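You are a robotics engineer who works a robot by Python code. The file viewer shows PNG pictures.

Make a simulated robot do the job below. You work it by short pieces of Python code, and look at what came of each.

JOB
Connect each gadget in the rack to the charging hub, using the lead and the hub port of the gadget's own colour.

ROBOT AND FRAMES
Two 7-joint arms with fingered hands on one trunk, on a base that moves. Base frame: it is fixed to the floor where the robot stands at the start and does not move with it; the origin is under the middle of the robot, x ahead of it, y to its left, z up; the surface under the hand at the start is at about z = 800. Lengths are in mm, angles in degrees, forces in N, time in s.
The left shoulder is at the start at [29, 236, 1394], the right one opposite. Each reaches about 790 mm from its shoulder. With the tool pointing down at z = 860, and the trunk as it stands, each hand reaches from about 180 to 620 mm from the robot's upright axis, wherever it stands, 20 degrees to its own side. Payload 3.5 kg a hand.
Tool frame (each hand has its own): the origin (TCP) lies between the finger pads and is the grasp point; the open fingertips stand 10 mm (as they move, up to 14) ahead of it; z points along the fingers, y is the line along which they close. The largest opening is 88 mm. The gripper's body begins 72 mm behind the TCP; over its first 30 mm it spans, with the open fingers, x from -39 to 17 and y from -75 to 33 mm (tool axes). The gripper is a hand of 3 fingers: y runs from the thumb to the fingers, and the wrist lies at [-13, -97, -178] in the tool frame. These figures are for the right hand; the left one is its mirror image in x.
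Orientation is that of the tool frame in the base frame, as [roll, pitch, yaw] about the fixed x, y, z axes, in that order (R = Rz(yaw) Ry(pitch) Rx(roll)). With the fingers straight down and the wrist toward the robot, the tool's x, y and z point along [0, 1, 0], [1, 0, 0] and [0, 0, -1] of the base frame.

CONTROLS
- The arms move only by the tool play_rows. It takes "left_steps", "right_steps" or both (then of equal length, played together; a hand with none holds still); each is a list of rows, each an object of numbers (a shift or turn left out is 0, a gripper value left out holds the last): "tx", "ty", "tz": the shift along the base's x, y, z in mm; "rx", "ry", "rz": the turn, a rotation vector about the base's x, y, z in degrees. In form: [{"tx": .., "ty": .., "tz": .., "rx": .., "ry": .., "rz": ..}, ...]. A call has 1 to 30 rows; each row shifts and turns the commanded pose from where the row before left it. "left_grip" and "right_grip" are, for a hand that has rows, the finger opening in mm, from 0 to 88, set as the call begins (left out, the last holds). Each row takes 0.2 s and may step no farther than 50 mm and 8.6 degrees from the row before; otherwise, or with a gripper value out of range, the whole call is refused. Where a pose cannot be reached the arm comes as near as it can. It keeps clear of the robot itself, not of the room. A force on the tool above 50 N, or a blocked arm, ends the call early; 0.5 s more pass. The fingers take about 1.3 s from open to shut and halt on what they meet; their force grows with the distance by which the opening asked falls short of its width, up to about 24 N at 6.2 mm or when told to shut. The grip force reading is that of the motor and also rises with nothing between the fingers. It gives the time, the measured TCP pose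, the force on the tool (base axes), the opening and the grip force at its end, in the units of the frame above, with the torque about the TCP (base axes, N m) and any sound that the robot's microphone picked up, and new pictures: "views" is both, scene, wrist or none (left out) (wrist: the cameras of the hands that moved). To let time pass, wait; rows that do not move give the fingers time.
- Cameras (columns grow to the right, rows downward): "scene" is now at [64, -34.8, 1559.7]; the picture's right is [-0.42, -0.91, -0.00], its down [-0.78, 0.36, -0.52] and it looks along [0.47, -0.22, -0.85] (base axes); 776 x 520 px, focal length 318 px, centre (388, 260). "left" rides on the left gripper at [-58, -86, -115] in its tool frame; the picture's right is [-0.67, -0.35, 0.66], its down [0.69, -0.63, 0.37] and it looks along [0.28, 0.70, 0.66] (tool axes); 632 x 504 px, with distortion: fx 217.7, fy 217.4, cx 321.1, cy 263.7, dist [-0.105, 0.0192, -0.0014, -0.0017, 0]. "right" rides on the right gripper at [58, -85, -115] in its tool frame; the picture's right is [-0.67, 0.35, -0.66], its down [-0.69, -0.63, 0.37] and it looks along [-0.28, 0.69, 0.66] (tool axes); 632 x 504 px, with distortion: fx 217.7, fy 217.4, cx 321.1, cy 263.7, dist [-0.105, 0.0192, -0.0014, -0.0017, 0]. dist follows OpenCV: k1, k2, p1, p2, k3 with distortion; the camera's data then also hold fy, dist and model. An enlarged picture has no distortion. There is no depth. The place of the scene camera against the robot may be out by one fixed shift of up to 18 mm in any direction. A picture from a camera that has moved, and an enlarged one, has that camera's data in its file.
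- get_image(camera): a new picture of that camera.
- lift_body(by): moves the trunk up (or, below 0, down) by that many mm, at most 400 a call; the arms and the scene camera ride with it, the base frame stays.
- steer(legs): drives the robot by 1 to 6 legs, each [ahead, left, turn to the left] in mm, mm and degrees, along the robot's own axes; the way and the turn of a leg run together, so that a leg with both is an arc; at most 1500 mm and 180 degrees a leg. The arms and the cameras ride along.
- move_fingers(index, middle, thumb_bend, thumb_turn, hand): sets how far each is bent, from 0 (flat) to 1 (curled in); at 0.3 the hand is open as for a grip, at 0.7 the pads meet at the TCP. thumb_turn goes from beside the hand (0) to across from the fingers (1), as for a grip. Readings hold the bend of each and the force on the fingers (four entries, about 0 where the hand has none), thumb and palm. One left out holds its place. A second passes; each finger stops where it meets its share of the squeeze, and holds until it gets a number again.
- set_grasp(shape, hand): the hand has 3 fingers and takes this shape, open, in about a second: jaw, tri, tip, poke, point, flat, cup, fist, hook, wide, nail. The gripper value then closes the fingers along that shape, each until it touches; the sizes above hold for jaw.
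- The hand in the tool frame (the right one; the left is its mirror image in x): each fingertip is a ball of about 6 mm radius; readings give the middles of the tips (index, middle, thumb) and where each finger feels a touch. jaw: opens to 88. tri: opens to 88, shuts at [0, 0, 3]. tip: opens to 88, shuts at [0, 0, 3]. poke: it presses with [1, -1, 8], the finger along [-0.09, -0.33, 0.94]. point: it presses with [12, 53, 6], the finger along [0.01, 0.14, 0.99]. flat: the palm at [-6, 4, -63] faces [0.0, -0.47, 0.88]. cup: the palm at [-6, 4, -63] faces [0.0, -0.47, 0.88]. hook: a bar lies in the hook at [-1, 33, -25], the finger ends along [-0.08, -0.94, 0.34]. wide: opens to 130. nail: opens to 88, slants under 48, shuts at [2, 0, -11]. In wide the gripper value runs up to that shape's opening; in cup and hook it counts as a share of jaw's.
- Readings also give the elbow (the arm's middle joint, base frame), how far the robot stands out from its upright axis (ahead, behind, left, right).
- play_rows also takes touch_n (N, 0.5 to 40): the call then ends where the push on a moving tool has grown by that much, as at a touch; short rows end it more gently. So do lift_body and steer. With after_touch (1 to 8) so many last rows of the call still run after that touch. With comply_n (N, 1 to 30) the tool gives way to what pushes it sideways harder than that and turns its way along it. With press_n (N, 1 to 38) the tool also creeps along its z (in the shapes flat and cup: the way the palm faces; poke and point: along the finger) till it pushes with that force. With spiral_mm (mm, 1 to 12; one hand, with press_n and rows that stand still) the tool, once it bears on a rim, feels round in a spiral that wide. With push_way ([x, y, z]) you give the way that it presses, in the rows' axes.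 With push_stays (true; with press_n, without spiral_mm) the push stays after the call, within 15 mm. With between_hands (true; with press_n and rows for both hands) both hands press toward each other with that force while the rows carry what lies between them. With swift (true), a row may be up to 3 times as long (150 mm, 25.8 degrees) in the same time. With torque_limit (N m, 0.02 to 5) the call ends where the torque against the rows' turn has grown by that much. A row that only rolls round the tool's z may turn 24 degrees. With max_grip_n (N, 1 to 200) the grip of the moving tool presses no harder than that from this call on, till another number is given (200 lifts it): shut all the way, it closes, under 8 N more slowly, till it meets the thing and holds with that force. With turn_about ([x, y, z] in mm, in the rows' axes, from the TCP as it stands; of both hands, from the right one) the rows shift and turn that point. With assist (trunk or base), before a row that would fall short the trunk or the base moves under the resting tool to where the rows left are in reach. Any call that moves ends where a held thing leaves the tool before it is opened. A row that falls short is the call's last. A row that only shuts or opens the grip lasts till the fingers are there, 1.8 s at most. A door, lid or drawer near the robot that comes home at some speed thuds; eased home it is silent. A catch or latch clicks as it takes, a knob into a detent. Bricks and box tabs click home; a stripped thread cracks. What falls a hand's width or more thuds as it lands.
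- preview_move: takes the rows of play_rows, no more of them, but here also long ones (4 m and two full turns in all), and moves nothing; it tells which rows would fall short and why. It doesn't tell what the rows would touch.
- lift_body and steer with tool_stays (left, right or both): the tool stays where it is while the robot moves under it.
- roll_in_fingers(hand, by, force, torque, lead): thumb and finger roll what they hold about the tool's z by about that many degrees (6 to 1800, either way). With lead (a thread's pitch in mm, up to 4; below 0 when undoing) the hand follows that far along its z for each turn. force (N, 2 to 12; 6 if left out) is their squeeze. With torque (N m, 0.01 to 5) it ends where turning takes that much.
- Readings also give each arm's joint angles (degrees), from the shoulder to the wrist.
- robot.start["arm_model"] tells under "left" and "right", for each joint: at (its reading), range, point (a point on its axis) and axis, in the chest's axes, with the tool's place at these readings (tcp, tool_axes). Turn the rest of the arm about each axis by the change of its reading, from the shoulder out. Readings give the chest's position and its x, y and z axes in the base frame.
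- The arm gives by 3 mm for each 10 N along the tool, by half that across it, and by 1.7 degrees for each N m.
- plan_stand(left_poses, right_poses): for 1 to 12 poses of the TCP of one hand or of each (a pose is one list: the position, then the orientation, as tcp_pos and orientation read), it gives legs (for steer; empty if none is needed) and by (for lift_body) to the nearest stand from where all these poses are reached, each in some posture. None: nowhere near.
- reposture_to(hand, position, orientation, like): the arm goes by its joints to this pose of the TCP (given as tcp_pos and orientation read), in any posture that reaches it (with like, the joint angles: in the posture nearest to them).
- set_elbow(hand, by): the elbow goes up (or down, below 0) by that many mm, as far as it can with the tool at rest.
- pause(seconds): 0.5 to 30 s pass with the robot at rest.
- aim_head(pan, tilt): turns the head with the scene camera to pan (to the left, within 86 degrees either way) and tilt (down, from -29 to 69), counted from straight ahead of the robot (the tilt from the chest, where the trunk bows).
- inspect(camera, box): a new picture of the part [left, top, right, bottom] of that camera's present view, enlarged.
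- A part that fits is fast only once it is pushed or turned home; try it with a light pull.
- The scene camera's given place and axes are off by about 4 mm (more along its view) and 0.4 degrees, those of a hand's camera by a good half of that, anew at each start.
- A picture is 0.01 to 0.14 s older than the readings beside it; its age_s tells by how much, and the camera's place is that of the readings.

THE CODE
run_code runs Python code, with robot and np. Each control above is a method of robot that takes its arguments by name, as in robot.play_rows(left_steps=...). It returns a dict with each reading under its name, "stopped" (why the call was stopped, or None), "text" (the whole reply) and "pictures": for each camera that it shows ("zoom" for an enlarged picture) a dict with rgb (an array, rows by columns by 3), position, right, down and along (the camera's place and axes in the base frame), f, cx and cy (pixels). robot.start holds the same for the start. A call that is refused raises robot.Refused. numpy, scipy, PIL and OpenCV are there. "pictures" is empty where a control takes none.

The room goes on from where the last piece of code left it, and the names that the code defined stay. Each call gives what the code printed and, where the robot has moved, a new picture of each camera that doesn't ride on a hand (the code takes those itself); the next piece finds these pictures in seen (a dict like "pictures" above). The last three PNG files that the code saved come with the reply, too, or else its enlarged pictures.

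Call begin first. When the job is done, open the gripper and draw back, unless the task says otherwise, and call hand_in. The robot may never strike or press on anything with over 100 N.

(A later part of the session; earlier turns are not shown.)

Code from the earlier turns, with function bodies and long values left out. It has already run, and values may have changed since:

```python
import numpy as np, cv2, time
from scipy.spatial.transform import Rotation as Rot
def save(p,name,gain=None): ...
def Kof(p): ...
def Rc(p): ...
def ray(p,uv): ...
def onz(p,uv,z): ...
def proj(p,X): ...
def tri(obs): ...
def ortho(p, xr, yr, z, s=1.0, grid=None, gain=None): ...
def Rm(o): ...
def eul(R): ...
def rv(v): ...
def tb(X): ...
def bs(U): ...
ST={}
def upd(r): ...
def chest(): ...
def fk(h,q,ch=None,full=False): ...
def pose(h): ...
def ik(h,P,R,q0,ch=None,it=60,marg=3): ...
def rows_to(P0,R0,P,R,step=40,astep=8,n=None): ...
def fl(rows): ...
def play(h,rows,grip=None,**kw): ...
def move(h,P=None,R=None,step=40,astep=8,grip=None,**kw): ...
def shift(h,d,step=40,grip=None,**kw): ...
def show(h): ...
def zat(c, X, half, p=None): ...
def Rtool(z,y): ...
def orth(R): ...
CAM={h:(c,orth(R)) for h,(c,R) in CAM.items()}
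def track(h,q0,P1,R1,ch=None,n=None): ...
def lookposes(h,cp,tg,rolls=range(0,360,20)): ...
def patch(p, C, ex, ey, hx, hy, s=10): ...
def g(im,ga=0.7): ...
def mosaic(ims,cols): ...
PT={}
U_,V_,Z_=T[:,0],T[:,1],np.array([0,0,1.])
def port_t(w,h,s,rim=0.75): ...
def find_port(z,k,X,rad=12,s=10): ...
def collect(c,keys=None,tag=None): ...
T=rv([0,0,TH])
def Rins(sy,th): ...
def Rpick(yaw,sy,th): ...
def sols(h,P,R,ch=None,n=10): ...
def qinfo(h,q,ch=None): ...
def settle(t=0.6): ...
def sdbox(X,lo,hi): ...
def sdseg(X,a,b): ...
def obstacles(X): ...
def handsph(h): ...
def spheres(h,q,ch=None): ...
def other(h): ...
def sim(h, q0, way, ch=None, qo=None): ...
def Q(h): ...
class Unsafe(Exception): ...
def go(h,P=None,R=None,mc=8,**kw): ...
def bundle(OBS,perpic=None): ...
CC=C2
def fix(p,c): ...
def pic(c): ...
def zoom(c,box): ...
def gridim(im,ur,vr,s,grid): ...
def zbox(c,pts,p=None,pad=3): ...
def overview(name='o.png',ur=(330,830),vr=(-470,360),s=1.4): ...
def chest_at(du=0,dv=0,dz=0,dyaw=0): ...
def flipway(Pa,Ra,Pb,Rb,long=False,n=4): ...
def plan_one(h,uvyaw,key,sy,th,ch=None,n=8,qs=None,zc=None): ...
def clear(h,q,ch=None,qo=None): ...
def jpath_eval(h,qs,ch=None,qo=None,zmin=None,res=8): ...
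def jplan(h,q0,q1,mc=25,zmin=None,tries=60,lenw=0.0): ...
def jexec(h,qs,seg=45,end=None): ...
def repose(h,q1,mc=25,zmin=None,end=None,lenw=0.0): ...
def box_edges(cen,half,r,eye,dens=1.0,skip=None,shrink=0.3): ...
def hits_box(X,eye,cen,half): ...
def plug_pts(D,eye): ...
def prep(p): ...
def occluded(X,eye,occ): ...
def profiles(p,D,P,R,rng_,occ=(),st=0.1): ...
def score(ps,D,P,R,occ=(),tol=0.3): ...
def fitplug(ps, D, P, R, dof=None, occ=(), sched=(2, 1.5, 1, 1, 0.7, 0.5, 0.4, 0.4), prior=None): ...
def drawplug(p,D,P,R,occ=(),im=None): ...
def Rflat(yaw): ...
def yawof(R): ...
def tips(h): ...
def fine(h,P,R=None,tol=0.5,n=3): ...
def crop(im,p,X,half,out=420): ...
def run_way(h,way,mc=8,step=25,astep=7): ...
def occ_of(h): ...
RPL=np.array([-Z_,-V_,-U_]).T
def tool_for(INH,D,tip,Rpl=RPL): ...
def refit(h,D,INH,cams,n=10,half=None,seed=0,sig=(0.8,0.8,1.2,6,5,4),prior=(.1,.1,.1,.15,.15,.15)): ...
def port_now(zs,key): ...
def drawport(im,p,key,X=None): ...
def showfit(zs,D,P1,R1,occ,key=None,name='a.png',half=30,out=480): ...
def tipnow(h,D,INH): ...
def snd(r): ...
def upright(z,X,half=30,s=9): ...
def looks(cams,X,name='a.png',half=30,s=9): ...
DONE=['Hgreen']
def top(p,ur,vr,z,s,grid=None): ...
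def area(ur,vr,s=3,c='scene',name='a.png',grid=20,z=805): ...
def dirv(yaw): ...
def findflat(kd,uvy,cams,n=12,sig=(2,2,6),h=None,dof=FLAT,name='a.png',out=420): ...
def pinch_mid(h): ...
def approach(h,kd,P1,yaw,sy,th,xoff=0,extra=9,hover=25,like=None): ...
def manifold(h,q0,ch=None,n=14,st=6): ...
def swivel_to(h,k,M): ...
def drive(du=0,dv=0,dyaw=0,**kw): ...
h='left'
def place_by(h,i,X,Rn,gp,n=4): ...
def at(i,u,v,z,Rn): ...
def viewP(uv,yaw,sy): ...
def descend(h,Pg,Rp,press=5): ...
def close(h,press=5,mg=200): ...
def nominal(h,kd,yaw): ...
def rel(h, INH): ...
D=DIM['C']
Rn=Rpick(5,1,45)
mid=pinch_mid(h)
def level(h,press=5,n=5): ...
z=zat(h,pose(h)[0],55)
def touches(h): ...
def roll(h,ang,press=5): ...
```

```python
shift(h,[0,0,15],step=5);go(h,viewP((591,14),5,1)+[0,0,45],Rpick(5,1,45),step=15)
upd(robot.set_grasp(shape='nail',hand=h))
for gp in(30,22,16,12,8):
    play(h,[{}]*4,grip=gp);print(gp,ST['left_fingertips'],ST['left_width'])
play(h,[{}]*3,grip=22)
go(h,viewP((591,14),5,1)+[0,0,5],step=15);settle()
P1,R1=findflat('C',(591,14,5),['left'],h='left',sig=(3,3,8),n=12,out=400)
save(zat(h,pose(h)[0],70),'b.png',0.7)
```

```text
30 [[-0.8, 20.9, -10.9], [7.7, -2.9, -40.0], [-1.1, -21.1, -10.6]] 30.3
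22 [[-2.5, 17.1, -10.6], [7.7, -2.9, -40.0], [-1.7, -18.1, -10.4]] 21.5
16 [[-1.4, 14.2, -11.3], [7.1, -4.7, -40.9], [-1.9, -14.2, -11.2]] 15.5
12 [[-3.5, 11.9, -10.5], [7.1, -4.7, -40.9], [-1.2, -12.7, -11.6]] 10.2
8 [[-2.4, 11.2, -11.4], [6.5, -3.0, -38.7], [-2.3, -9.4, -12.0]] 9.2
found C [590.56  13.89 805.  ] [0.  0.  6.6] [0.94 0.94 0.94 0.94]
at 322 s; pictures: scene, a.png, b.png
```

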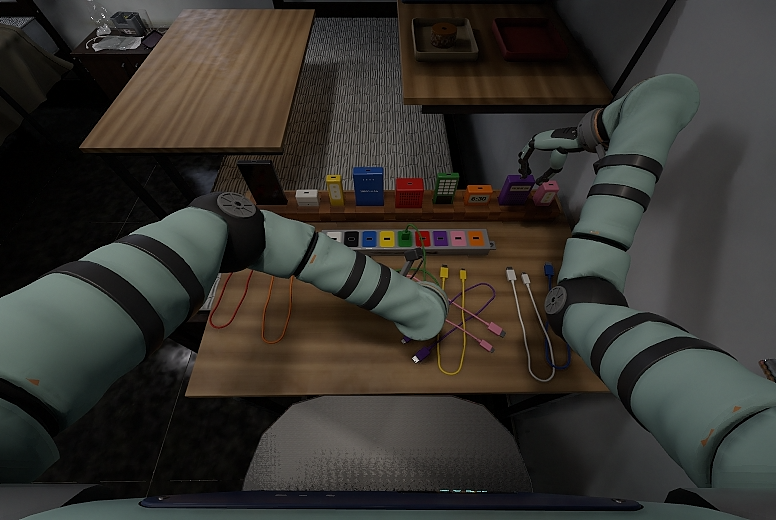

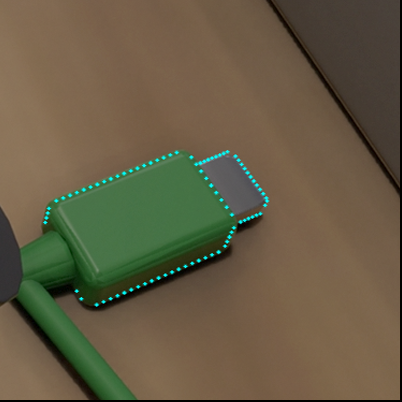

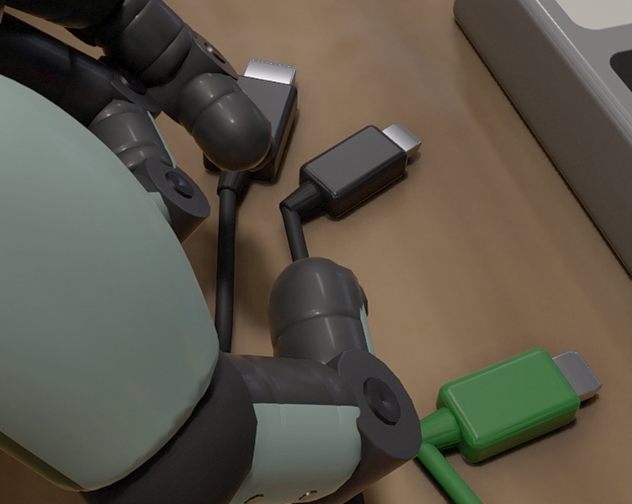

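```python
yaw=yawof(R1)
Pg,Rp=approach(h,'C',P1,yaw,1,45,xoff=1.5,extra=9,hover=14)
descend(h,Pg,Rp,4);print(touches(h))
for i in range(3):
    f=ST['left_finger forces'];
    if min(f[0],f[4])>0.8: break
    r=roll(h,1.5 if f[0]>f[4] else -1.5,4);print((tips(h)@T)[[0,2]].ravel(),r['left_finger forces'],touches(h))
save(zat(h,pose(h)[0],60),'b.png',0.7)
```

```text
move off by 3.2 mm 0.1 deg
STOP stopped in row 9 (left hand): the force on the tool changed by as much as was asked; the commanded pose now lies on the row's line, as far along as the tool got
tips [588.63  30.51 807.12 591.5   -2.49 807.71] F [-0.28  0.17  2.31] [1.2, 0.1, 0.0, 0.0, 2.5, 0.0]
[([588.9, 32.6, 800.8], [0.3, 2.1, -6.4]), None, ([592.7, -4.7, 800.6], [1.2, -2.2, -7.1])]
at 333 s; pictures: scene, b.png
```

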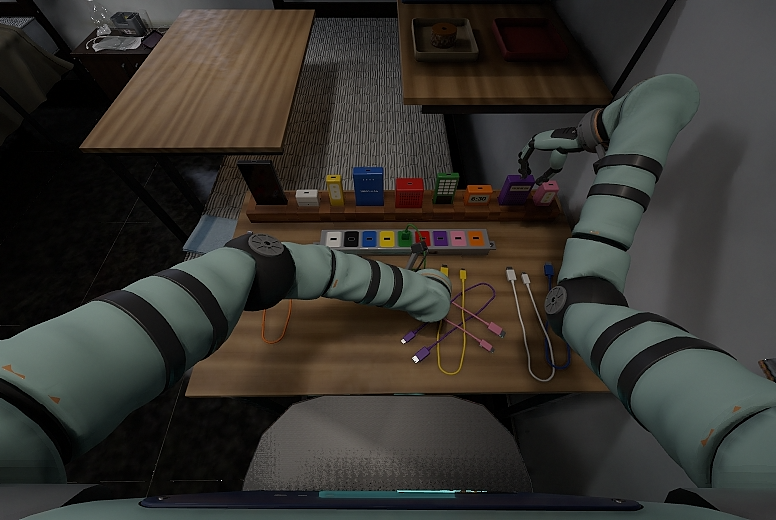

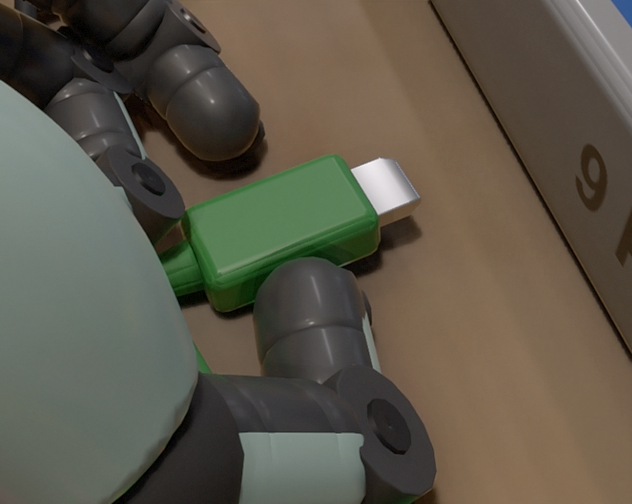

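```python
def occ_of(h):
    P,R=pose(h);t=np.array(ST[h+'_fingertips'])
    if ST[h+'_shape']=='nail':
        o=[(t[0],5.),(t[0]+[0,5,-4],6.),(t[0]+[0,11,-9],7.5),(t[0]+[0,16,-17],8),(t[2],6.),(t[2]+[0,-6,0],7.),(t[2]+[0,-15,0],9.5),(t[2]+[0,-15,-9],8.5),(t[2]+[0,-15,-18],9),(t[2]+[0,-15,-27],10)]
    else:
        o=[(t[0],5.),(t[0]+[0,2,-6],6.5),(t[0]+[0,5,-13],7.5),(t[0]+[0,8,-21],8),(t[0]+[0,12,-30],8.5),(t[2],6.5),(t[2]+[0,-2,-6],8.),(t[2]+[0,-5,-12],9),(t[2]+[0,-8,-19],8.5),(t[2]+[0,-10,-27],9),(t[2]+[0,-13,-36],9)]
    return [(P+R@c,r) for c,r in o]
close(h,4,10);INH=nominal(h,'C',yaw);print(touches(h))
play(h,[dict(tz=4.)]*6);settle(.5);show(h)
INH,P1,R1,zs,occ=refit(h,D,INH,['left'],n=16,sig=(1,.5,1.2,10,5,5));print(rel(h,INH))
showfit(zs,D,P1,R1,occ,out=600,half=24)
```

```text
closed [589.55  23.12 807.11 591.11   0.85 807.04] 10.3 [10.1, 0.0, 0.1, 0.0, 8.3, 0.0]
[([590.7, 19.1, 804.0], [1.2, -4.0, -3.1]), None, ([591.3, 5.9, 805.0], [0.2, 5.1, -2.0])]
left tb [598.54  16.01 819.9 ] z [ 0.7   0.09 -0.71] y [-0.12  0.99  0.  ] F [0.3, -0.1, 0.2] w 8.0 ff [3.9, 0.1, 0.0, 0.0, 4.0, 0.0] q [  68.    2. -102.   66.   87. -133. -106.] elb [ 437.  142. 1098.]
fit [0.94 0.94 0.93 0.93] moved in hand [2.17 1.96 1.71] [-3.6 -2.1  3.5]
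[[0.2, 9.2, 0.1], [-2.6, -12.5, -0.5]]
at 337 s; pictures: scene, a.png
```

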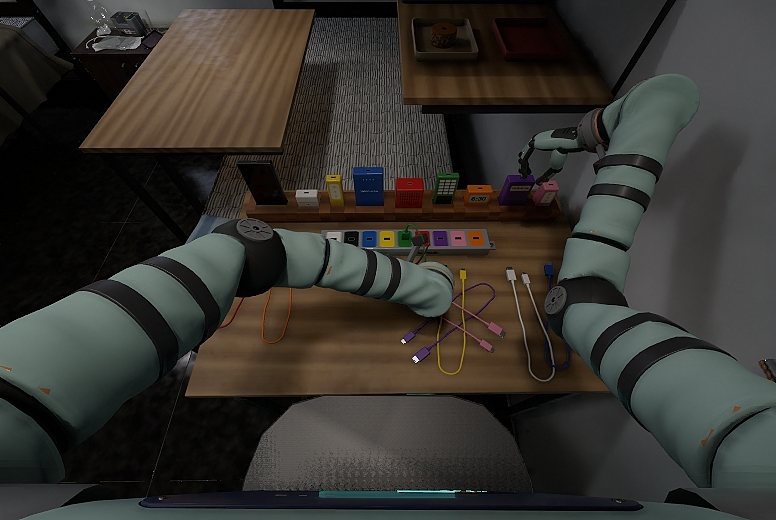

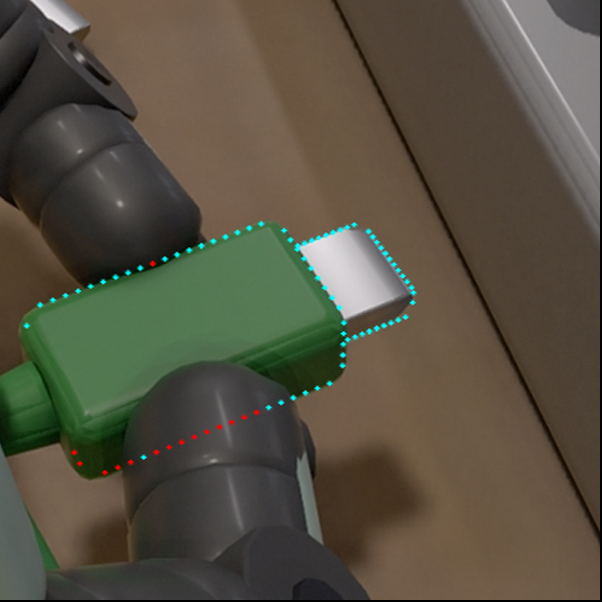

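```python
def camrel(h):
    p=robot.get_image(camera=h)['pictures'][h];P,R=pose(h);return (np.array(p['position'])-P)@R,Rot.from_matrix(CAM[h][1].T@R.T@Rc(p)).as_rotvec(degrees=True)
print(camrel('left'),camrel('right'))
for i in range(3):
    settle(.5);print(pose('left')[0],ST['left_orientation'],ST['left_fingertips'],ST['chest position'],camrel('left'),camrel('right'))
play(h,[{}]*3,max_grip_n=200,grip=0);settle(.5);show(h);print(camrel('left'))
Ph,Rh=pose(h);Ri=Rins(-1,45);Pi=PT['Ggreen']+[0,0,55]
for lg in (False,True):
  for mid in([600,-40,930],[620,-80,960]):
    Pa=Ph+[0,0,70]
    way=[(Pa,Rh)]+flipway(Pa,Rh,bs(mid),Ri,lg)+[(bs([680,-140,985]),Ri),(Pi,Ri),(Pi-[0,0,55],Ri)]
    print(lg,sim('left',Q('left'),way,qo=Q('right')))
```

```text
(array([ -59.88,  -84.29, -116.34]), array([-0.3 ,  0.06, -0.09])) (array([  59.48,  -84.84, -114.14]), array([-0.22,  0.16,  0.05]))
[ 579.4 -150.7  819.9] [179.7, 44.7, 170.6] [[-2.7, 9.2, -9.6], [6.9, -2.2, -48.1], [-2.1, -12.6, -11.2]] [117.6, -57.9, 1240.8] (array([ -59.94,  -84.18, -116.28]), array([-0.3 ,  0.06, -0.08])) (array([  59.48,  -84.84, -114.04]), array([-0.22,  0.16,  0.05]))
[ 579.4 -150.7  819.9] [179.7, 44.7, 170.6] [[-2.7, 9.2, -9.6], [6.9, -2.2, -48.1], [-2.1, -12.6, -11.2]] [117.6, -57.9, 1240.8] (array([ -59.94,  -84.18, -116.28]), array([-0.3 ,  0.06, -0.08])) (array([  59.43,  -84.75, -114.04]), array([-0.22,  0.16,  0.05]))
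[ 579.5 -150.6  819.9] [179.7, 44.7, 170.6] [[-2.7, 9.2, -9.6], [6.9, -2.2, -48.1], [-2.1, -12.6, -11.2]] [117.6, -57.9, 1240.8] (array([ -59.88,  -84.29, -116.34]), array([-0.3 ,  0.06, -0.08])) (array([  59.43,  -84.75, -114.04]), array([-0.22,  0.16,  0.05]))
left tb [598.44  15.98 819.9 ] z [ 0.7   0.09 -0.71] y [-0.12  0.99  0.  ] F [-0.1, -0.1, -0.3] w 7.9 ff [9.6, 0.0, 0.1, 0.0, 9.6, 0.1] q [  68.    2. -102.   66.   87. -133. -106.] elb [ 437.  142. 1098.]
(array([ -59.95,  -84.28, -116.27]), array([-0.3 ,  0.06, -0.08]))
False (array([ 63.41,  -2.19, -45.19,  42.05,  51.24, -35.12, -49.76]), True, (29.986355020600712, 'thumb-Ggreen'), np.float64(18.39099543593818))
False (array([ 64.15,  -1.46, -47.71,  42.1 ,  52.32, -34.25, -48.36]), True, (29.988652874032994, 'thumb-Ggreen'), np.float64(18.39099543593818))
True (array([ 101.94,   -1.41, -144.  ,  105.3 ,   54.56, -122.8 , -169.  ]), False, (71.03374729962428, 'wrist-trunk'), 0)
True (array([ 108.49,   -5.7 , -144.  ,  103.79,   56.95, -116.09, -169.  ]), False, (68.21786755794685, 'wrist-other elbow'), 0)
at 339 s; pictures: scene
```

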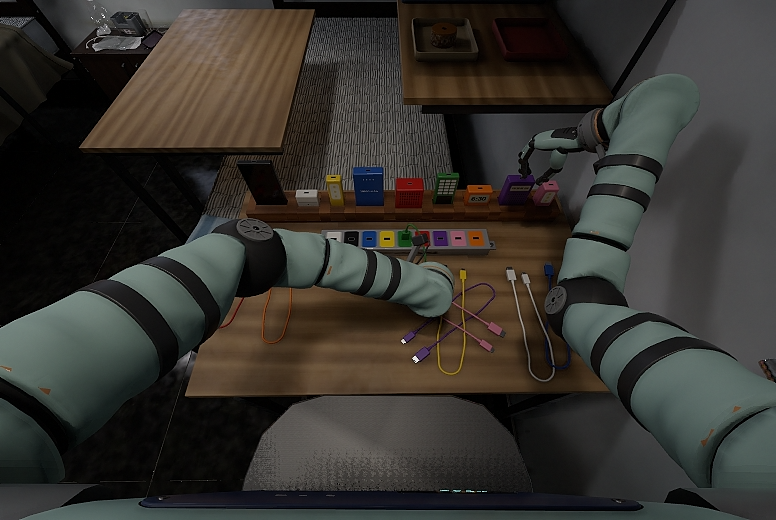

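```python
SAM={'left':[],'right':[]};log=[]
for i in range(12):
    s=1 if i%2==0 else -1
    upd(robot.play_rows(left_steps=[dict(tz=4.0 if s>0 else -2.0),{}],right_steps=[dict(tz=3.0*s),{}]))
    row=[]
    for c in('left','right'):
        p=robot.get_image(camera=c)['pictures'][c];P,R=pose(c);SAM[c].append(((np.array(p['position'])-P)@R,Rot.from_matrix(CAM[c][1].T@R.T@Rc(p)).as_rotvec(degrees=True)))
        row+=[P,np.array(p['position'])]
    log.append(np.ravel(row))
print(np.array(log))
for c in SAM:
    a=np.array(SAM[c]);print(c,a.mean(0).ravel(),a.std(0).ravel())
```

```text
[[ 578.5 -150.8  824.9  525.3 -228.2  947.4  577.4 -483.9  985.9  475.6 -473.2 1101.5]
 [ 579.8 -150.5  822.8  527.4 -228.4  945.5  577.3 -483.7  984.6  474.5 -474.5 1098.8]
 [ 579.2 -151.8  826.5  526.5 -229.9  949.8  577.8 -483.6  986.3  475.4 -473.5 1101. ]
 [ 579.9 -151.   825.2  526.4 -228.9  948.1  577.4 -483.9  982.4  474.6 -473.3 1098.3]
 [ 579.1 -150.8  829.4  524.8 -230.4  951.3  578.5 -483.7  985.5  475.1 -473.3 1099.4]
 [ 577.9 -150.5  827.1  525.4 -228.6  949.5  578.2 -485.1  983.9  476.4 -474.5 1098.1]
 [ 578.1 -150.4  830.2  525.5 -228.6  953.5  577.6 -483.3  986.1  473.8 -473.7 1102.1]
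 [ 579.9 -149.8  828.5  527.  -227.5  951.6  578.5 -484.3  983.5  475.1 -473.9 1098.3]
 [ 579.2 -151.1  833.7  526.3 -228.3  954.8  579.7 -483.2  986.3  476.  -473.1 1100.9]
 [ 579.4 -150.4  831.2  525.4 -228.1  954.6  577.8 -482.9  983.1  473.6 -473.9 1097.6]
 [ 580.  -150.5  834.9  526.2 -228.3  957.5  579.4 -482.7  986.1  474.8 -472.7 1101.6]
 [ 579.5 -152.7  832.6  524.7 -229.6  955.7  577.  -483.8  983.1  474.2 -473.1 1097.2]]
left [ -57.92  -84.97 -115.69   -0.3     0.03   -0.05] [0.7  0.62 0.71 0.05 0.05 0.06]
right [  58.84  -85.16 -114.93   -0.17    0.12    0.03] [0.44 0.93 0.72 0.07 0.08 0.08]
at 346 s; pictures: scene
```

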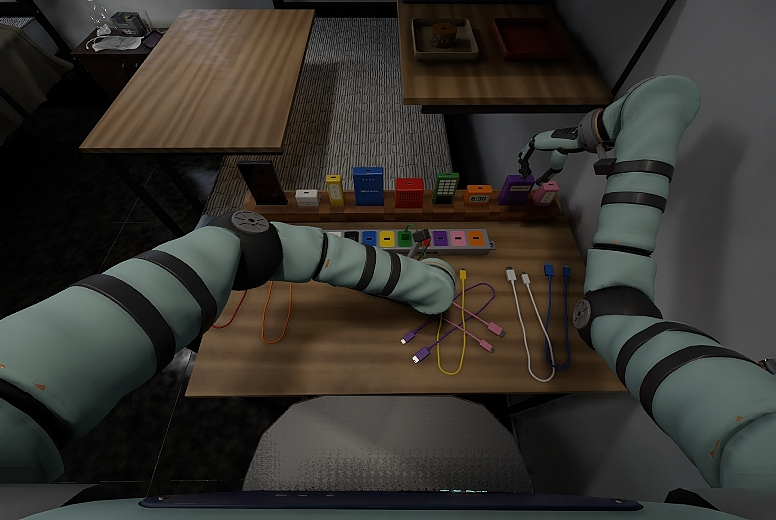

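```python
lib14=r'''
MOUNT={'left':(np.array([-58.2,-85.2,-115.4]),CAM['left'][1]@rv([-0.3,0.03,-0.05])),'right':(np.array([58.5,-85.2,-115.1]),CAM['right'][1]@rv([-0.17,0.12,0.03]))}
def tool_from(z):
    h=z['cam'];cc=CC[h];C=Rc(z)@rv(cc[3:]).T;R=C@MOUNT[h][1].T
    return z['position']-C@cc[:3]-R@MOUNT[h][0],R
def observer(h,tg,az,el,dist,qo,n=150,daz=20,del_=10,ddist=60,mc=30,seed=0,cart=True):
    # az: direction (table yaw) from the target to the camera
    rg=np.random.default_rng(seed);out=[];q0=Q(h);P0,R0=pose(h);m=1 if h=='right' else -1
    for i in range(n):
        a=az+rg.uniform(-1,1)*daz;e=np.radians(el+rg.uniform(-1,1)*del_);d=dist+rg.uniform(-1,1)*ddist
        v=dirv(a)*np.cos(e)+Z_*np.sin(e);cp=np.array(tg)+v*d
        nx,ny=-m*rg.uniform(0.15,0.9),rg.uniform(-0.75,0.35)
        dt=CAM[h][1]@np.array([nx,ny,1.]);dt/=np.linalg.norm(dt)
        R=Rot.align_vectors([-v],[R0@dt])[0].as_matrix()@R0;R=rv(v*rg.normal(0,35))@R
        P=cp-R@CAM[h][0];q,ok=ik(h,P,R,q0,it=25)
        if not ok: continue
        c=clear(h,q,qo=qo);tc=min(x[0] for x in obstacles((P@T)[None]).values())
        jm=qinfo(h,q)[0]
        if c[0]<mc or tc<55 or P[2]<900 or jm<8: continue
        out.append((np.abs(q-q0).sum()/10+d/15+abs(a-az)/4-min(c[0],60)/5,P,R,q,c,a,np.degrees(e),d))
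    out.sort(key=lambda x:x[0]);return out
def goto_q(h,P,R,q,mc=20):
    q2,ok,w,jm=sim(h,Q(h),[(P,R)],qo=Q(other(h)))
    if ok and w[0]>=min(mc,clear(h,Q(h),qo=Q(other(h)))[0]-1) and np.abs(q2-q).max()<25: return go(h,P,R,mc=5)
    return repose(h,q,mc=mc+5,end=(P,R))
def register(z,key):
    f=find_port(z,key,PT[key],rad=5)
    if f is None or f[2]<0.7: return z,None
    d=f[0]-z['position'];d/=np.linalg.norm(d);e=PT[key]-f[0];e-=d*(e@d)
    z=dict(z);z['position']=z['position']+e;return z,tb(e).round(2)
def refit(h,D,INH,cams,key=None,n=10,seed=0,sig=(0.8,0.6,1.0,6,5,4),prior=(.1,.6,.1,.15,.15,.15),reg=True):
    Ph,Rh=pose(h);P0=Ph+Rh@INH[0];R0=Rh@INH[1];zs=[];regs=[]
    for c in cams:
        z=zat(c,P0+R0[:,0]*12,65 if c=='scene' else 53)
        if key and reg: z,e=register(z,key);regs.append(e)
        zs.append(z)
    occ=occ_of(h);Pt,Rt=tool_from(zs[0]);occ=[(Pt+Rt@((c-Ph)@Rh),r) for c,r in occ];Ph,Rh=Pt,Rt
    P0=Ph+Rh@INH[0];R0=Rh@INH[1]
    best=[];rg=np.random.default_rng(seed)
    for i in range(n):
        d=rg.normal(0,1,6)*sig*(i>0)
        P1,R1,s=fitplug(zs,D,P0+R0@d[:3],R0@rv(d[3:]),occ=occ,prior=prior,sched=(1.5,1,1,.7,.5,.4,.4) if i else (.7,.7,.5,.4,.4));best.append((s,P1,R1))
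    best.sort(key=lambda x:-x[0]);s,P1,R1=best[0]
    P1,R1,s=fitplug(zs,D,P1,R1,occ=occ,prior=prior,sched=(.5,.4,.4,.3))
    I=((P1-Ph)@Rh,Rh.T@R1)
    print('fit',np.round([b[0] for b in best[:3]],2),[round(float(score([z],D,P1,R1,occ)),2) for z in zs],'moved',(P1-P0)@R0,eul(R0.T@R1).round(1),'tips',rel(h,I),'reg',regs)
    if key: print('  tip-port',tb(P1+R1[:,0]*(D['L']/2+D['l'])-PT[key]),'ang',eul(RPL.T@R1).round(1))
    return I,P1,R1,zs,occ
'''
open('lib14.py','w').write(lib14);exec(lib14)
INH,P1,R1,zs,occ=refit(h,D,INH,['left'])
ob=observer('right',PT['Ggreen'],-105,18,230,np.array([63.41,-2.19,-45.19,42.05,51.24,-35.12,-49.76]),n=300)
for x in ob[:3]: print(tb(x[1]).round(),x[3].round(),x[4:])
```

```text
fit [0.99 0.98 0.8 ] [0.98] moved [-0.69 -0.45 -2.1 ] [-1.2  0.2  0.1] tips [[0.7, 9.5, 2.8], [-2.4, -11.4, 2.0]] reg []
[ 776. -235.  956.] [  61.   17.   28.   30.   83. -100.  -68.] ((42.324566600514146, 'knuckle-other knuckle'), -117.01938224127147, np.float64(26.84226221012996), 213.81322018937942)
[ 786. -211. 1014.] [ 53.  10.  42.  39. 109. -97. -78.] ((38.966386118474475, 'wrist-wall'), -124.46580205462048, np.float64(20.074349397068403), 181.6787230625821)
at 346 s; pictures: 727_zoom.png
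```

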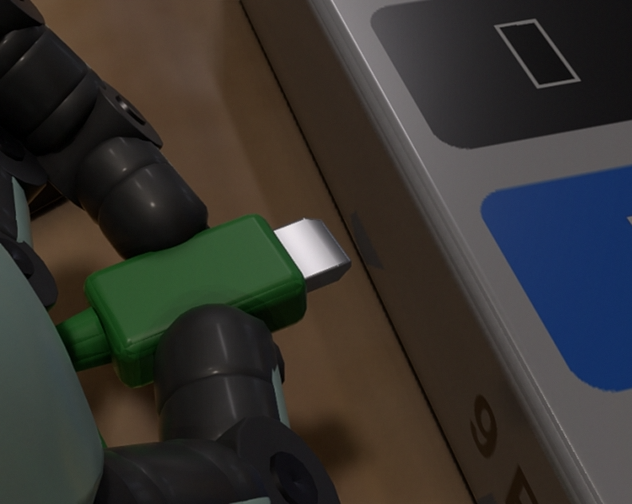

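```python
Ph,Rh=pose(h);Pa=Ph+[0,0,60]
Pt,Rt=tool_for(INH,D,PT['Ggreen']+[0,0,25])
way=[(Pa,Rh)]+flipway(Pa,Rh,bs([610,-60,950]),Rt,False)
run_way(h,way);show(h);save(pic('right'),'b.png',0.7)
run_way(h,[(bs([690,-140,975]),Rt),(Pt,Rt)],step=15);settle();show(h)
INH,P1,R1,zs,occ=refit(h,D,INH,['left','right'],'Ggreen',n=14)
showfit(zs,D,P1,R1,occ,'Ggreen',out=500,half=36)
```

```text
left tb [607.59 -57.56 951.  ] z [ 0.73 -0.02 -0.68] y [-0.08 -0.99 -0.06] F [-0.3, 0.3, 0.0] w 6.6 ff [9.7, 0.1, 0.1, 0.0, 9.6, 0.0] q [ 36.  23. -47. 109.  43. -67. -25.] elb [ 362.  288. 1012.]
left tb [ 769.06 -163.33  961.2 ] z [ 0.73 -0.02 -0.68] y [-0.08 -0.99 -0.06] F [0.0, 0.7, 0.5] w 4.9 ff [11.3, 0.1, 0.0, 0.0, 11.2, 0.0] q [ 68.   2. -49.  47.  59. -40. -52.] elb [ 451.  141. 1122.]
fit [0.44 0.42 0.42] [0.71, 0.15] moved [ 0.25 -1.29  1.13] [  0.8  -4.1 -11.5] tips [[-0.2, 9.4, 2.8], [-0.4, -10.6, -0.6]] reg [array([ 0.23,  0.4 , -0.13]), array([ 0.3 , -0.54, -0.2 ])]
  tip-port [-3.77  6.15 25.64] ang [  0.7  -4.1 -11.6]
at 358 s; pictures: scene, b.png, a.png
```

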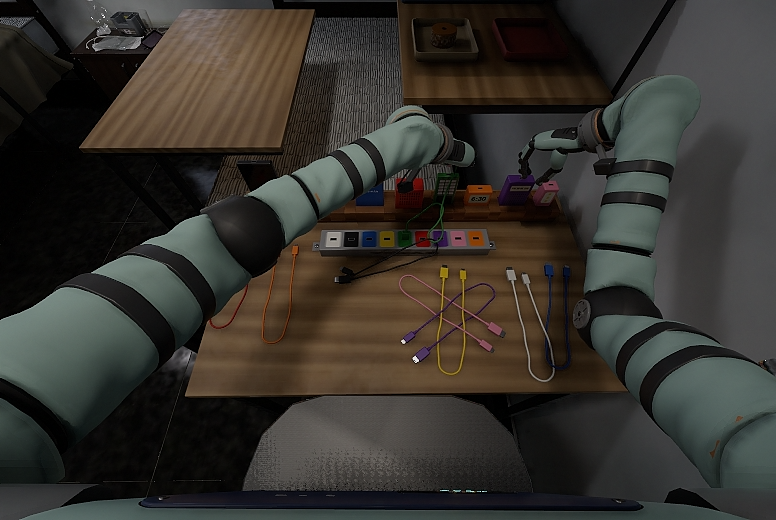

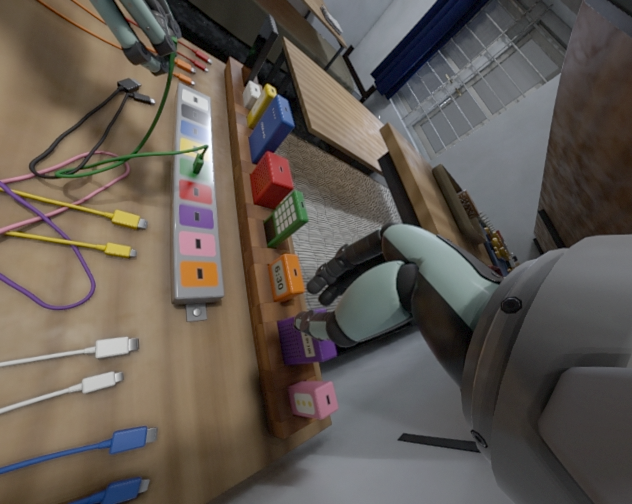

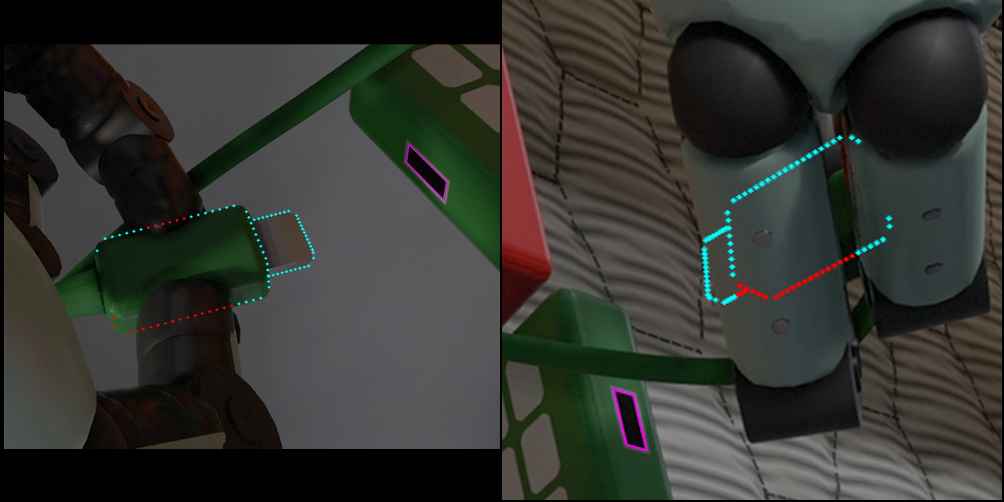

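```python
print(ST['left_fingertips'],ST['left_touch'])
INH,P1,R1,zs,occ=refit(h,D,INH,['left'],'Ggreen',n=40,sig=(1,.6,1.5,20,8,8),prior=(.1,.6,.1,.03,.03,.03))
im=drawplug(zs[0],D,P1,R1,occ)
save(mosaic([crop(im,zs[0],P1,20,600),crop(g(zs[0]['rgb'],0.45),zs[0],P1,20,600)],2),'a.png')
```

```text
[[-4.6, 7.7, -10.3], [7.3, -1.3, -49.7], [-1.2, -12.3, -10.6]] [[-4.3, 4.6, -9.5], None, [-1.6, -7.9, -10.3]]
fit [0.74 0.73 0.73] [0.73] moved [ 0.09  0.34 -0.58] [9.7 1.2 0.5] tips [[-0.3, 9.5, 1.8], [-0.6, -10.8, 1.8]] reg [array([ 0.2 ,  0.42, -0.18])]
  tip-port [-2.84  5.69 25.34] ang [ 10.4  -2.9 -11. ]
at 358 s; pictures: a.png
```

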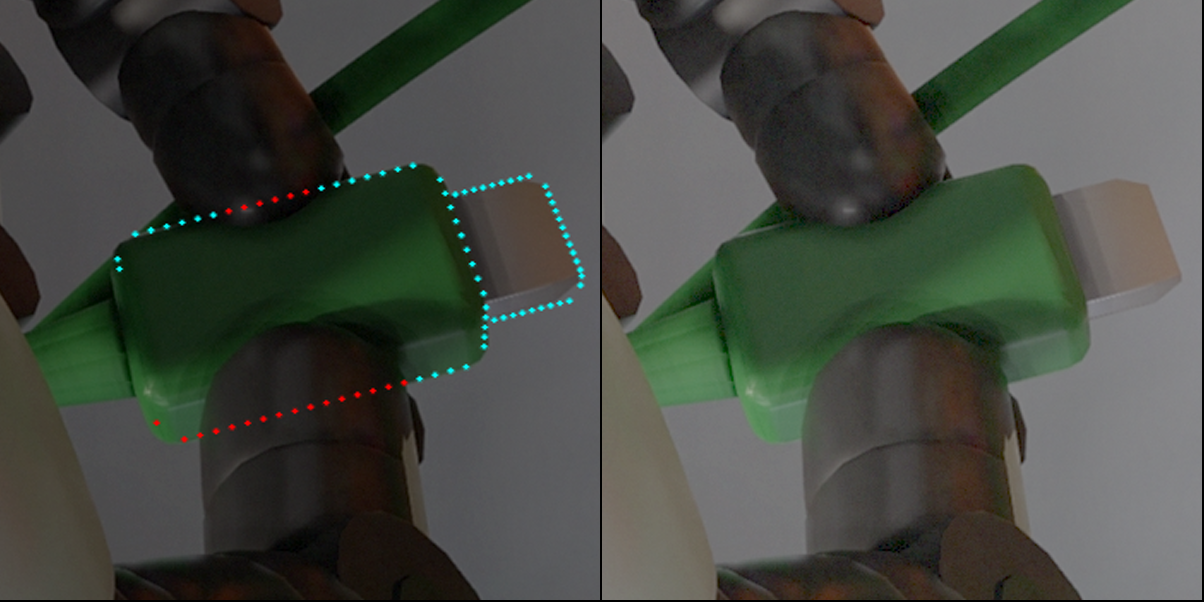

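```python
def align(h,D,INH,P1,R1,key,height,mc=0):
    # move so that the measured plug pose (P1,R1) goes upright, tip at height over the port
    tip=P1+R1[:,0]*(D['L']/2+D['l']);dR=RPL@R1.T;Ph=P1-R1@INH[1].T@INH[0];Rh=R1@INH[1].T
    Pn=PT[key]+[0,0,height]+dR@(Ph-tip);Rn=dR@Rh
    P0,R0=pose(h);q,ok,w,jm=sim(h,Q(h),[(P0+Pn-Ph,dR@R0)],qo=Q(other(h)))
    if not ok or w[0]<mc: raise Unsafe(str((ok,w,q.round())))
    r=play(h,rows_to(Ph,Rh,Pn,Rn,6,2.5)+[{}]*2);settle(.5);return r
align(h,D,INH,P1,R1,'Ggreen',7);show(h)
INH,P1,R1,zs,occ=refit(h,D,INH,['left'],'Ggreen',n=16)
showfit(zs,D,P1,R1,occ,'Ggreen',out=600,half=24)
zr=looks(['right','scene'],PT['Ggreen']+[0,0,12],'b.png',30,7)
```

```text
left tb [ 771.55 -164.39  943.1 ] z [ 0.78 -0.01 -0.63] y [ 0.09 -0.99  0.13] F [-0.2, 0.3, 0.0] w 4.9 ff [11.2, 0.1, 0.0, 0.0, 11.1, 0.1] q [ 59.  -2. -43.  49.  31. -29. -34.] elb [ 428.  136. 1084.]
fit [0.71 0.7  0.7 ] [0.7] moved [ 0.17  0.55 -0.43] [-2.9  0.  -1.3] tips [[-0.7, 8.8, 2.7], [-0.5, -11.5, 1.6]] reg [array([0.58, 0.83, 0.3 ])]
  tip-port [ 0.91 -0.52  5.63] ang [-2.8  0.1 -1.2]
at 360 s; pictures: scene, a.png, b.png
```

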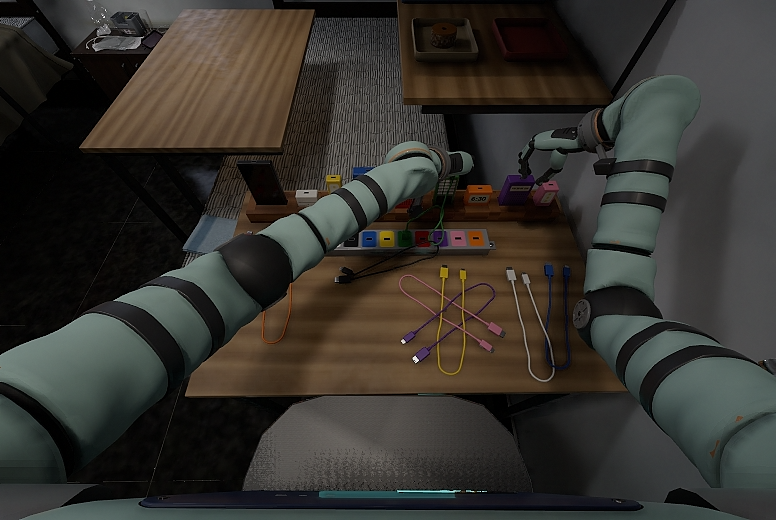

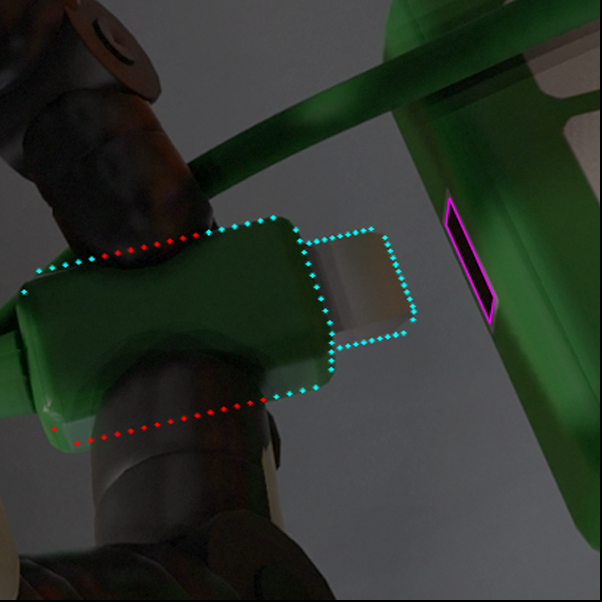

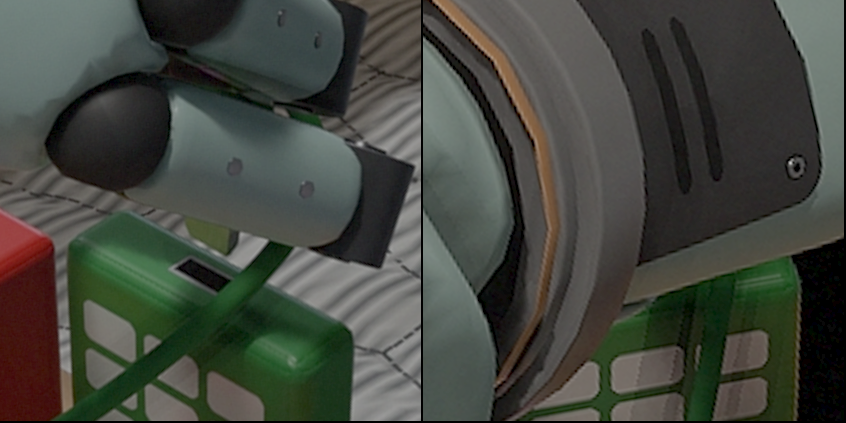

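```python
_prof0=profiles
def profiles(p,D,P,R,rng_,occ=(),st=0.1):
    o=_prof0(p,D,P,R,rng_,occ if 'xmin' not in p else (),st)
    if o is None: return o
    k=np.ones(len(o[0]),bool)
    if 'xmin' in p: k&=o[0][:,0]>D['L']/2+D['l']-p['xmin']
    if 'zmin' in p: k&=o[1][:,2]>p['zmin']
    if not k.any(): return None
    return o[0][k],o[1][k],o[2][k],o[3],o[4][k],o[5][k]
def second(h,D,P1,R1,z0,c,key,xmin=4.5,rng_=3):
    # slide the plug along the first camera's ray to match the metal tip in a second camera
    tip=P1+R1[:,0]*(D['L']/2+D['l']);z=zat(c,tip,65 if c=='scene' else 53);z,e=register(z,key);z['xmin']=xmin
    d=tip-z0['position'];d/=np.linalg.norm(d);v=tip-z['position'];v/=np.linalg.norm(v);n=np.cross(d,v);n/=np.linalg.norm(n)
    best=[]
    for s in np.arange(-rng_,rng_+.01,0.15):
        for t in np.arange(-0.9,0.91,0.3):
            o=profiles(z,D,P1+d*s+n*t,R1,0.1)
            if o is not None: best.append((np.minimum(o[4].max(1),12).mean()/12-0.01*abs(s)-0.03*abs(t),s,t))
    sc,s,t=max(best);P2=P1+d*s
    print('second view: score %.2f slide %.2f across %.2f'%(sc,s,t),'reg',e,'tip-port',tb(P2+R1[:,0]*(D['L']/2+D['l'])-PT[key]))
    im=drawport(drawplug(z,D,P2+n*t,R1),z,key)
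    return P2,crop(im,z,tip,14,420),crop(g(z['rgb'],0.55),z,tip,14,420)
P2,i1,i2=second(h,D,P1,R1,zs[0],'right','Ggreen');save(mosaic([i1,i2],2),'a.png')
```

```text
second view: score 0.81 slide -0.75 across 0.30 reg None tip-port [ 0.28 -0.16  5.8 ]
at 360 s; pictures: a.png
```

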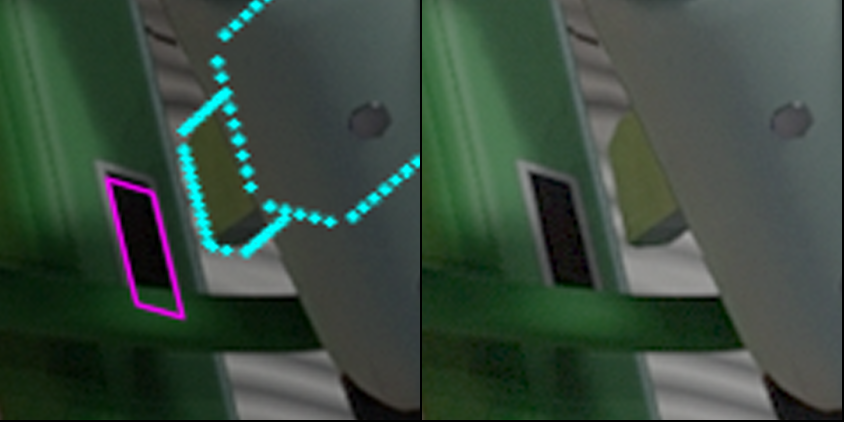

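```python
def push(h,depth0,fmax=14,maxd=13,step=1.5,lat=0.15):
    # depth0: present tip height over the port; returns commanded tip height and whether it snapped
    d=depth0;F=np.zeros(3);log=[]
    while d>-maxd:
        l=np.clip(F[:2]*lat,-0.4,0.4)*(abs(F[:2])>0.8)
        r=play(h,[dict(tx=l[0]/2,ty=l[1]/2,tz=-step/2)]*2+[{}]*2);d-=step;F=np.array(r[h+'_mean force'])
        log.append('%.1f:%s'%(d,tb(F).round(1).tolist()))
        if snd(r) or r['stopped'] or F[2]>fmax: break
    print(' '.join(log),snd(r),'w',r[h+'_width'],r[h+'_finger forces'][0]);return d,any('snap' in s for s in snd(r))
shift(h,bs([-0.3,0.2,-3.5]),step=1.5)
d,sn=push(h,2.3,fmax=5,step=1.2)
zs=looks(['left','right'],PT['Ggreen']+[0,0,10],'a.png',22,10)
```

```text
1.1:[-0.1, 0.5, -0.3] -0.1:[-0.2, -0.1, 0.4] -1.3:[-0.3, -0.0, 1.3] -2.5:[0.1, -0.3, 2.0] -3.7:[-0.4, 0.4, 3.1] -4.9:[-0.3, 0.9, 4.4] -6.1:[-0.5, 1.1, 6.7] [] w 4.5 23.2
at 368 s; pictures: scene, a.png
```

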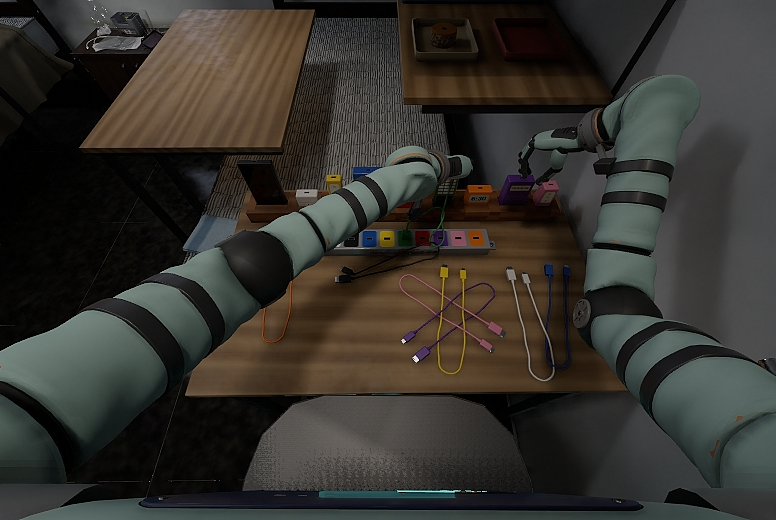

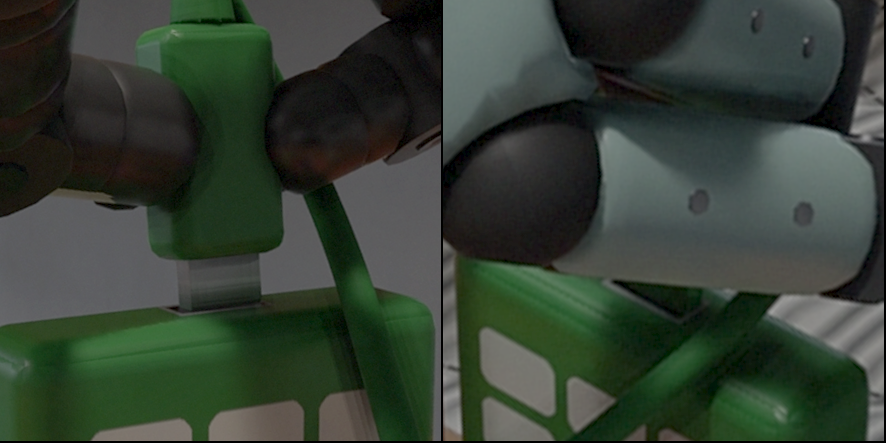

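```python
d,sn=push(h,d,fmax=14,maxd=20,step=1.4)
zs=looks(['left'],PT['Ggreen']+[0,0,10],'a.png',22,10)
```

```text
-7.5:[-0.2, 1.0, 8.6] -8.9:[-0.1, 0.6, 9.8] -10.3:[-0.5, 1.3, 10.6] -11.7:[-0.1, 0.5, 11.4] -13.1:[-0.8, 1.0, 9.9] ['heard: snap'] w 4.4 24.3
at 373 s; pictures: scene, a.png
```

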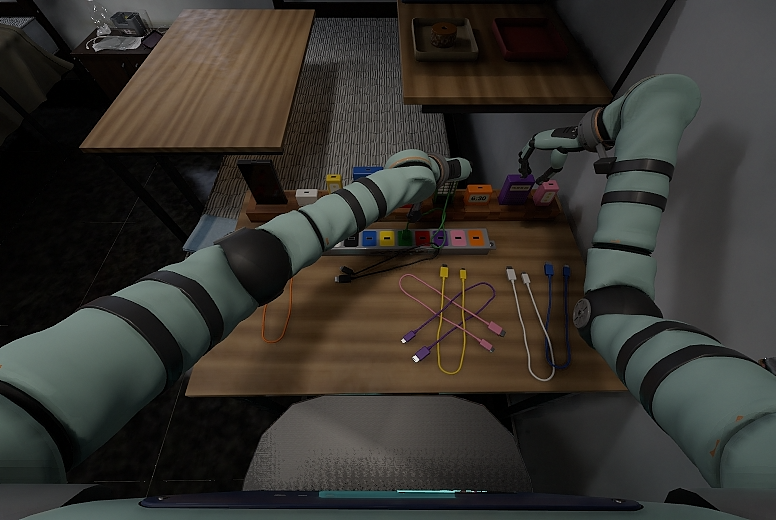

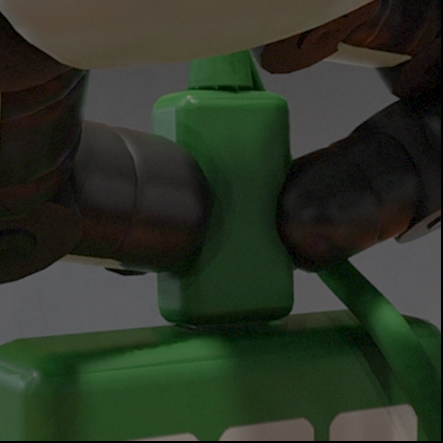

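```python
def finish(h,gp,back=55,pull=0):
    r=play(h,[dict(tz=-0.7)]*2+[{}]*2);F=r[h+'_mean force'][2];print('home',F,snd(r))
    for i in range(10):
        st=float(np.clip((F+pull)*0.4,0.8,4));r=play(h,[dict(tz=st/2)]*2+[{}]*2);F=r[h+'_mean force'][2]
        if snd(r): print(snd(r))
        if F<1.0-pull: break
    print('eased',F)
    if pull: play(h,[dict(tz=-0.6*pull)]+[{}])
    play(h,[{}]*3,grip=gp)
    Ph,Rh=pose(h);r=shift(h,-Rh[:,2]*back,step=8,touch_n=4);settle(.5);print(snd(r))
finish(h,26);DONE.append('Ggreen')
zs=looks(['left'],PT['Ggreen']+[0,0,15],'b.png',45,5)
go(h,bs([600,180,1030]),Rins(-1,25));settle()
area((380,800),(-300,200),2.0,grid=50)
```

```text
home 13.01 []
eased 0.52
[]
at 385 s; pictures: scene, b.png, a.png
```

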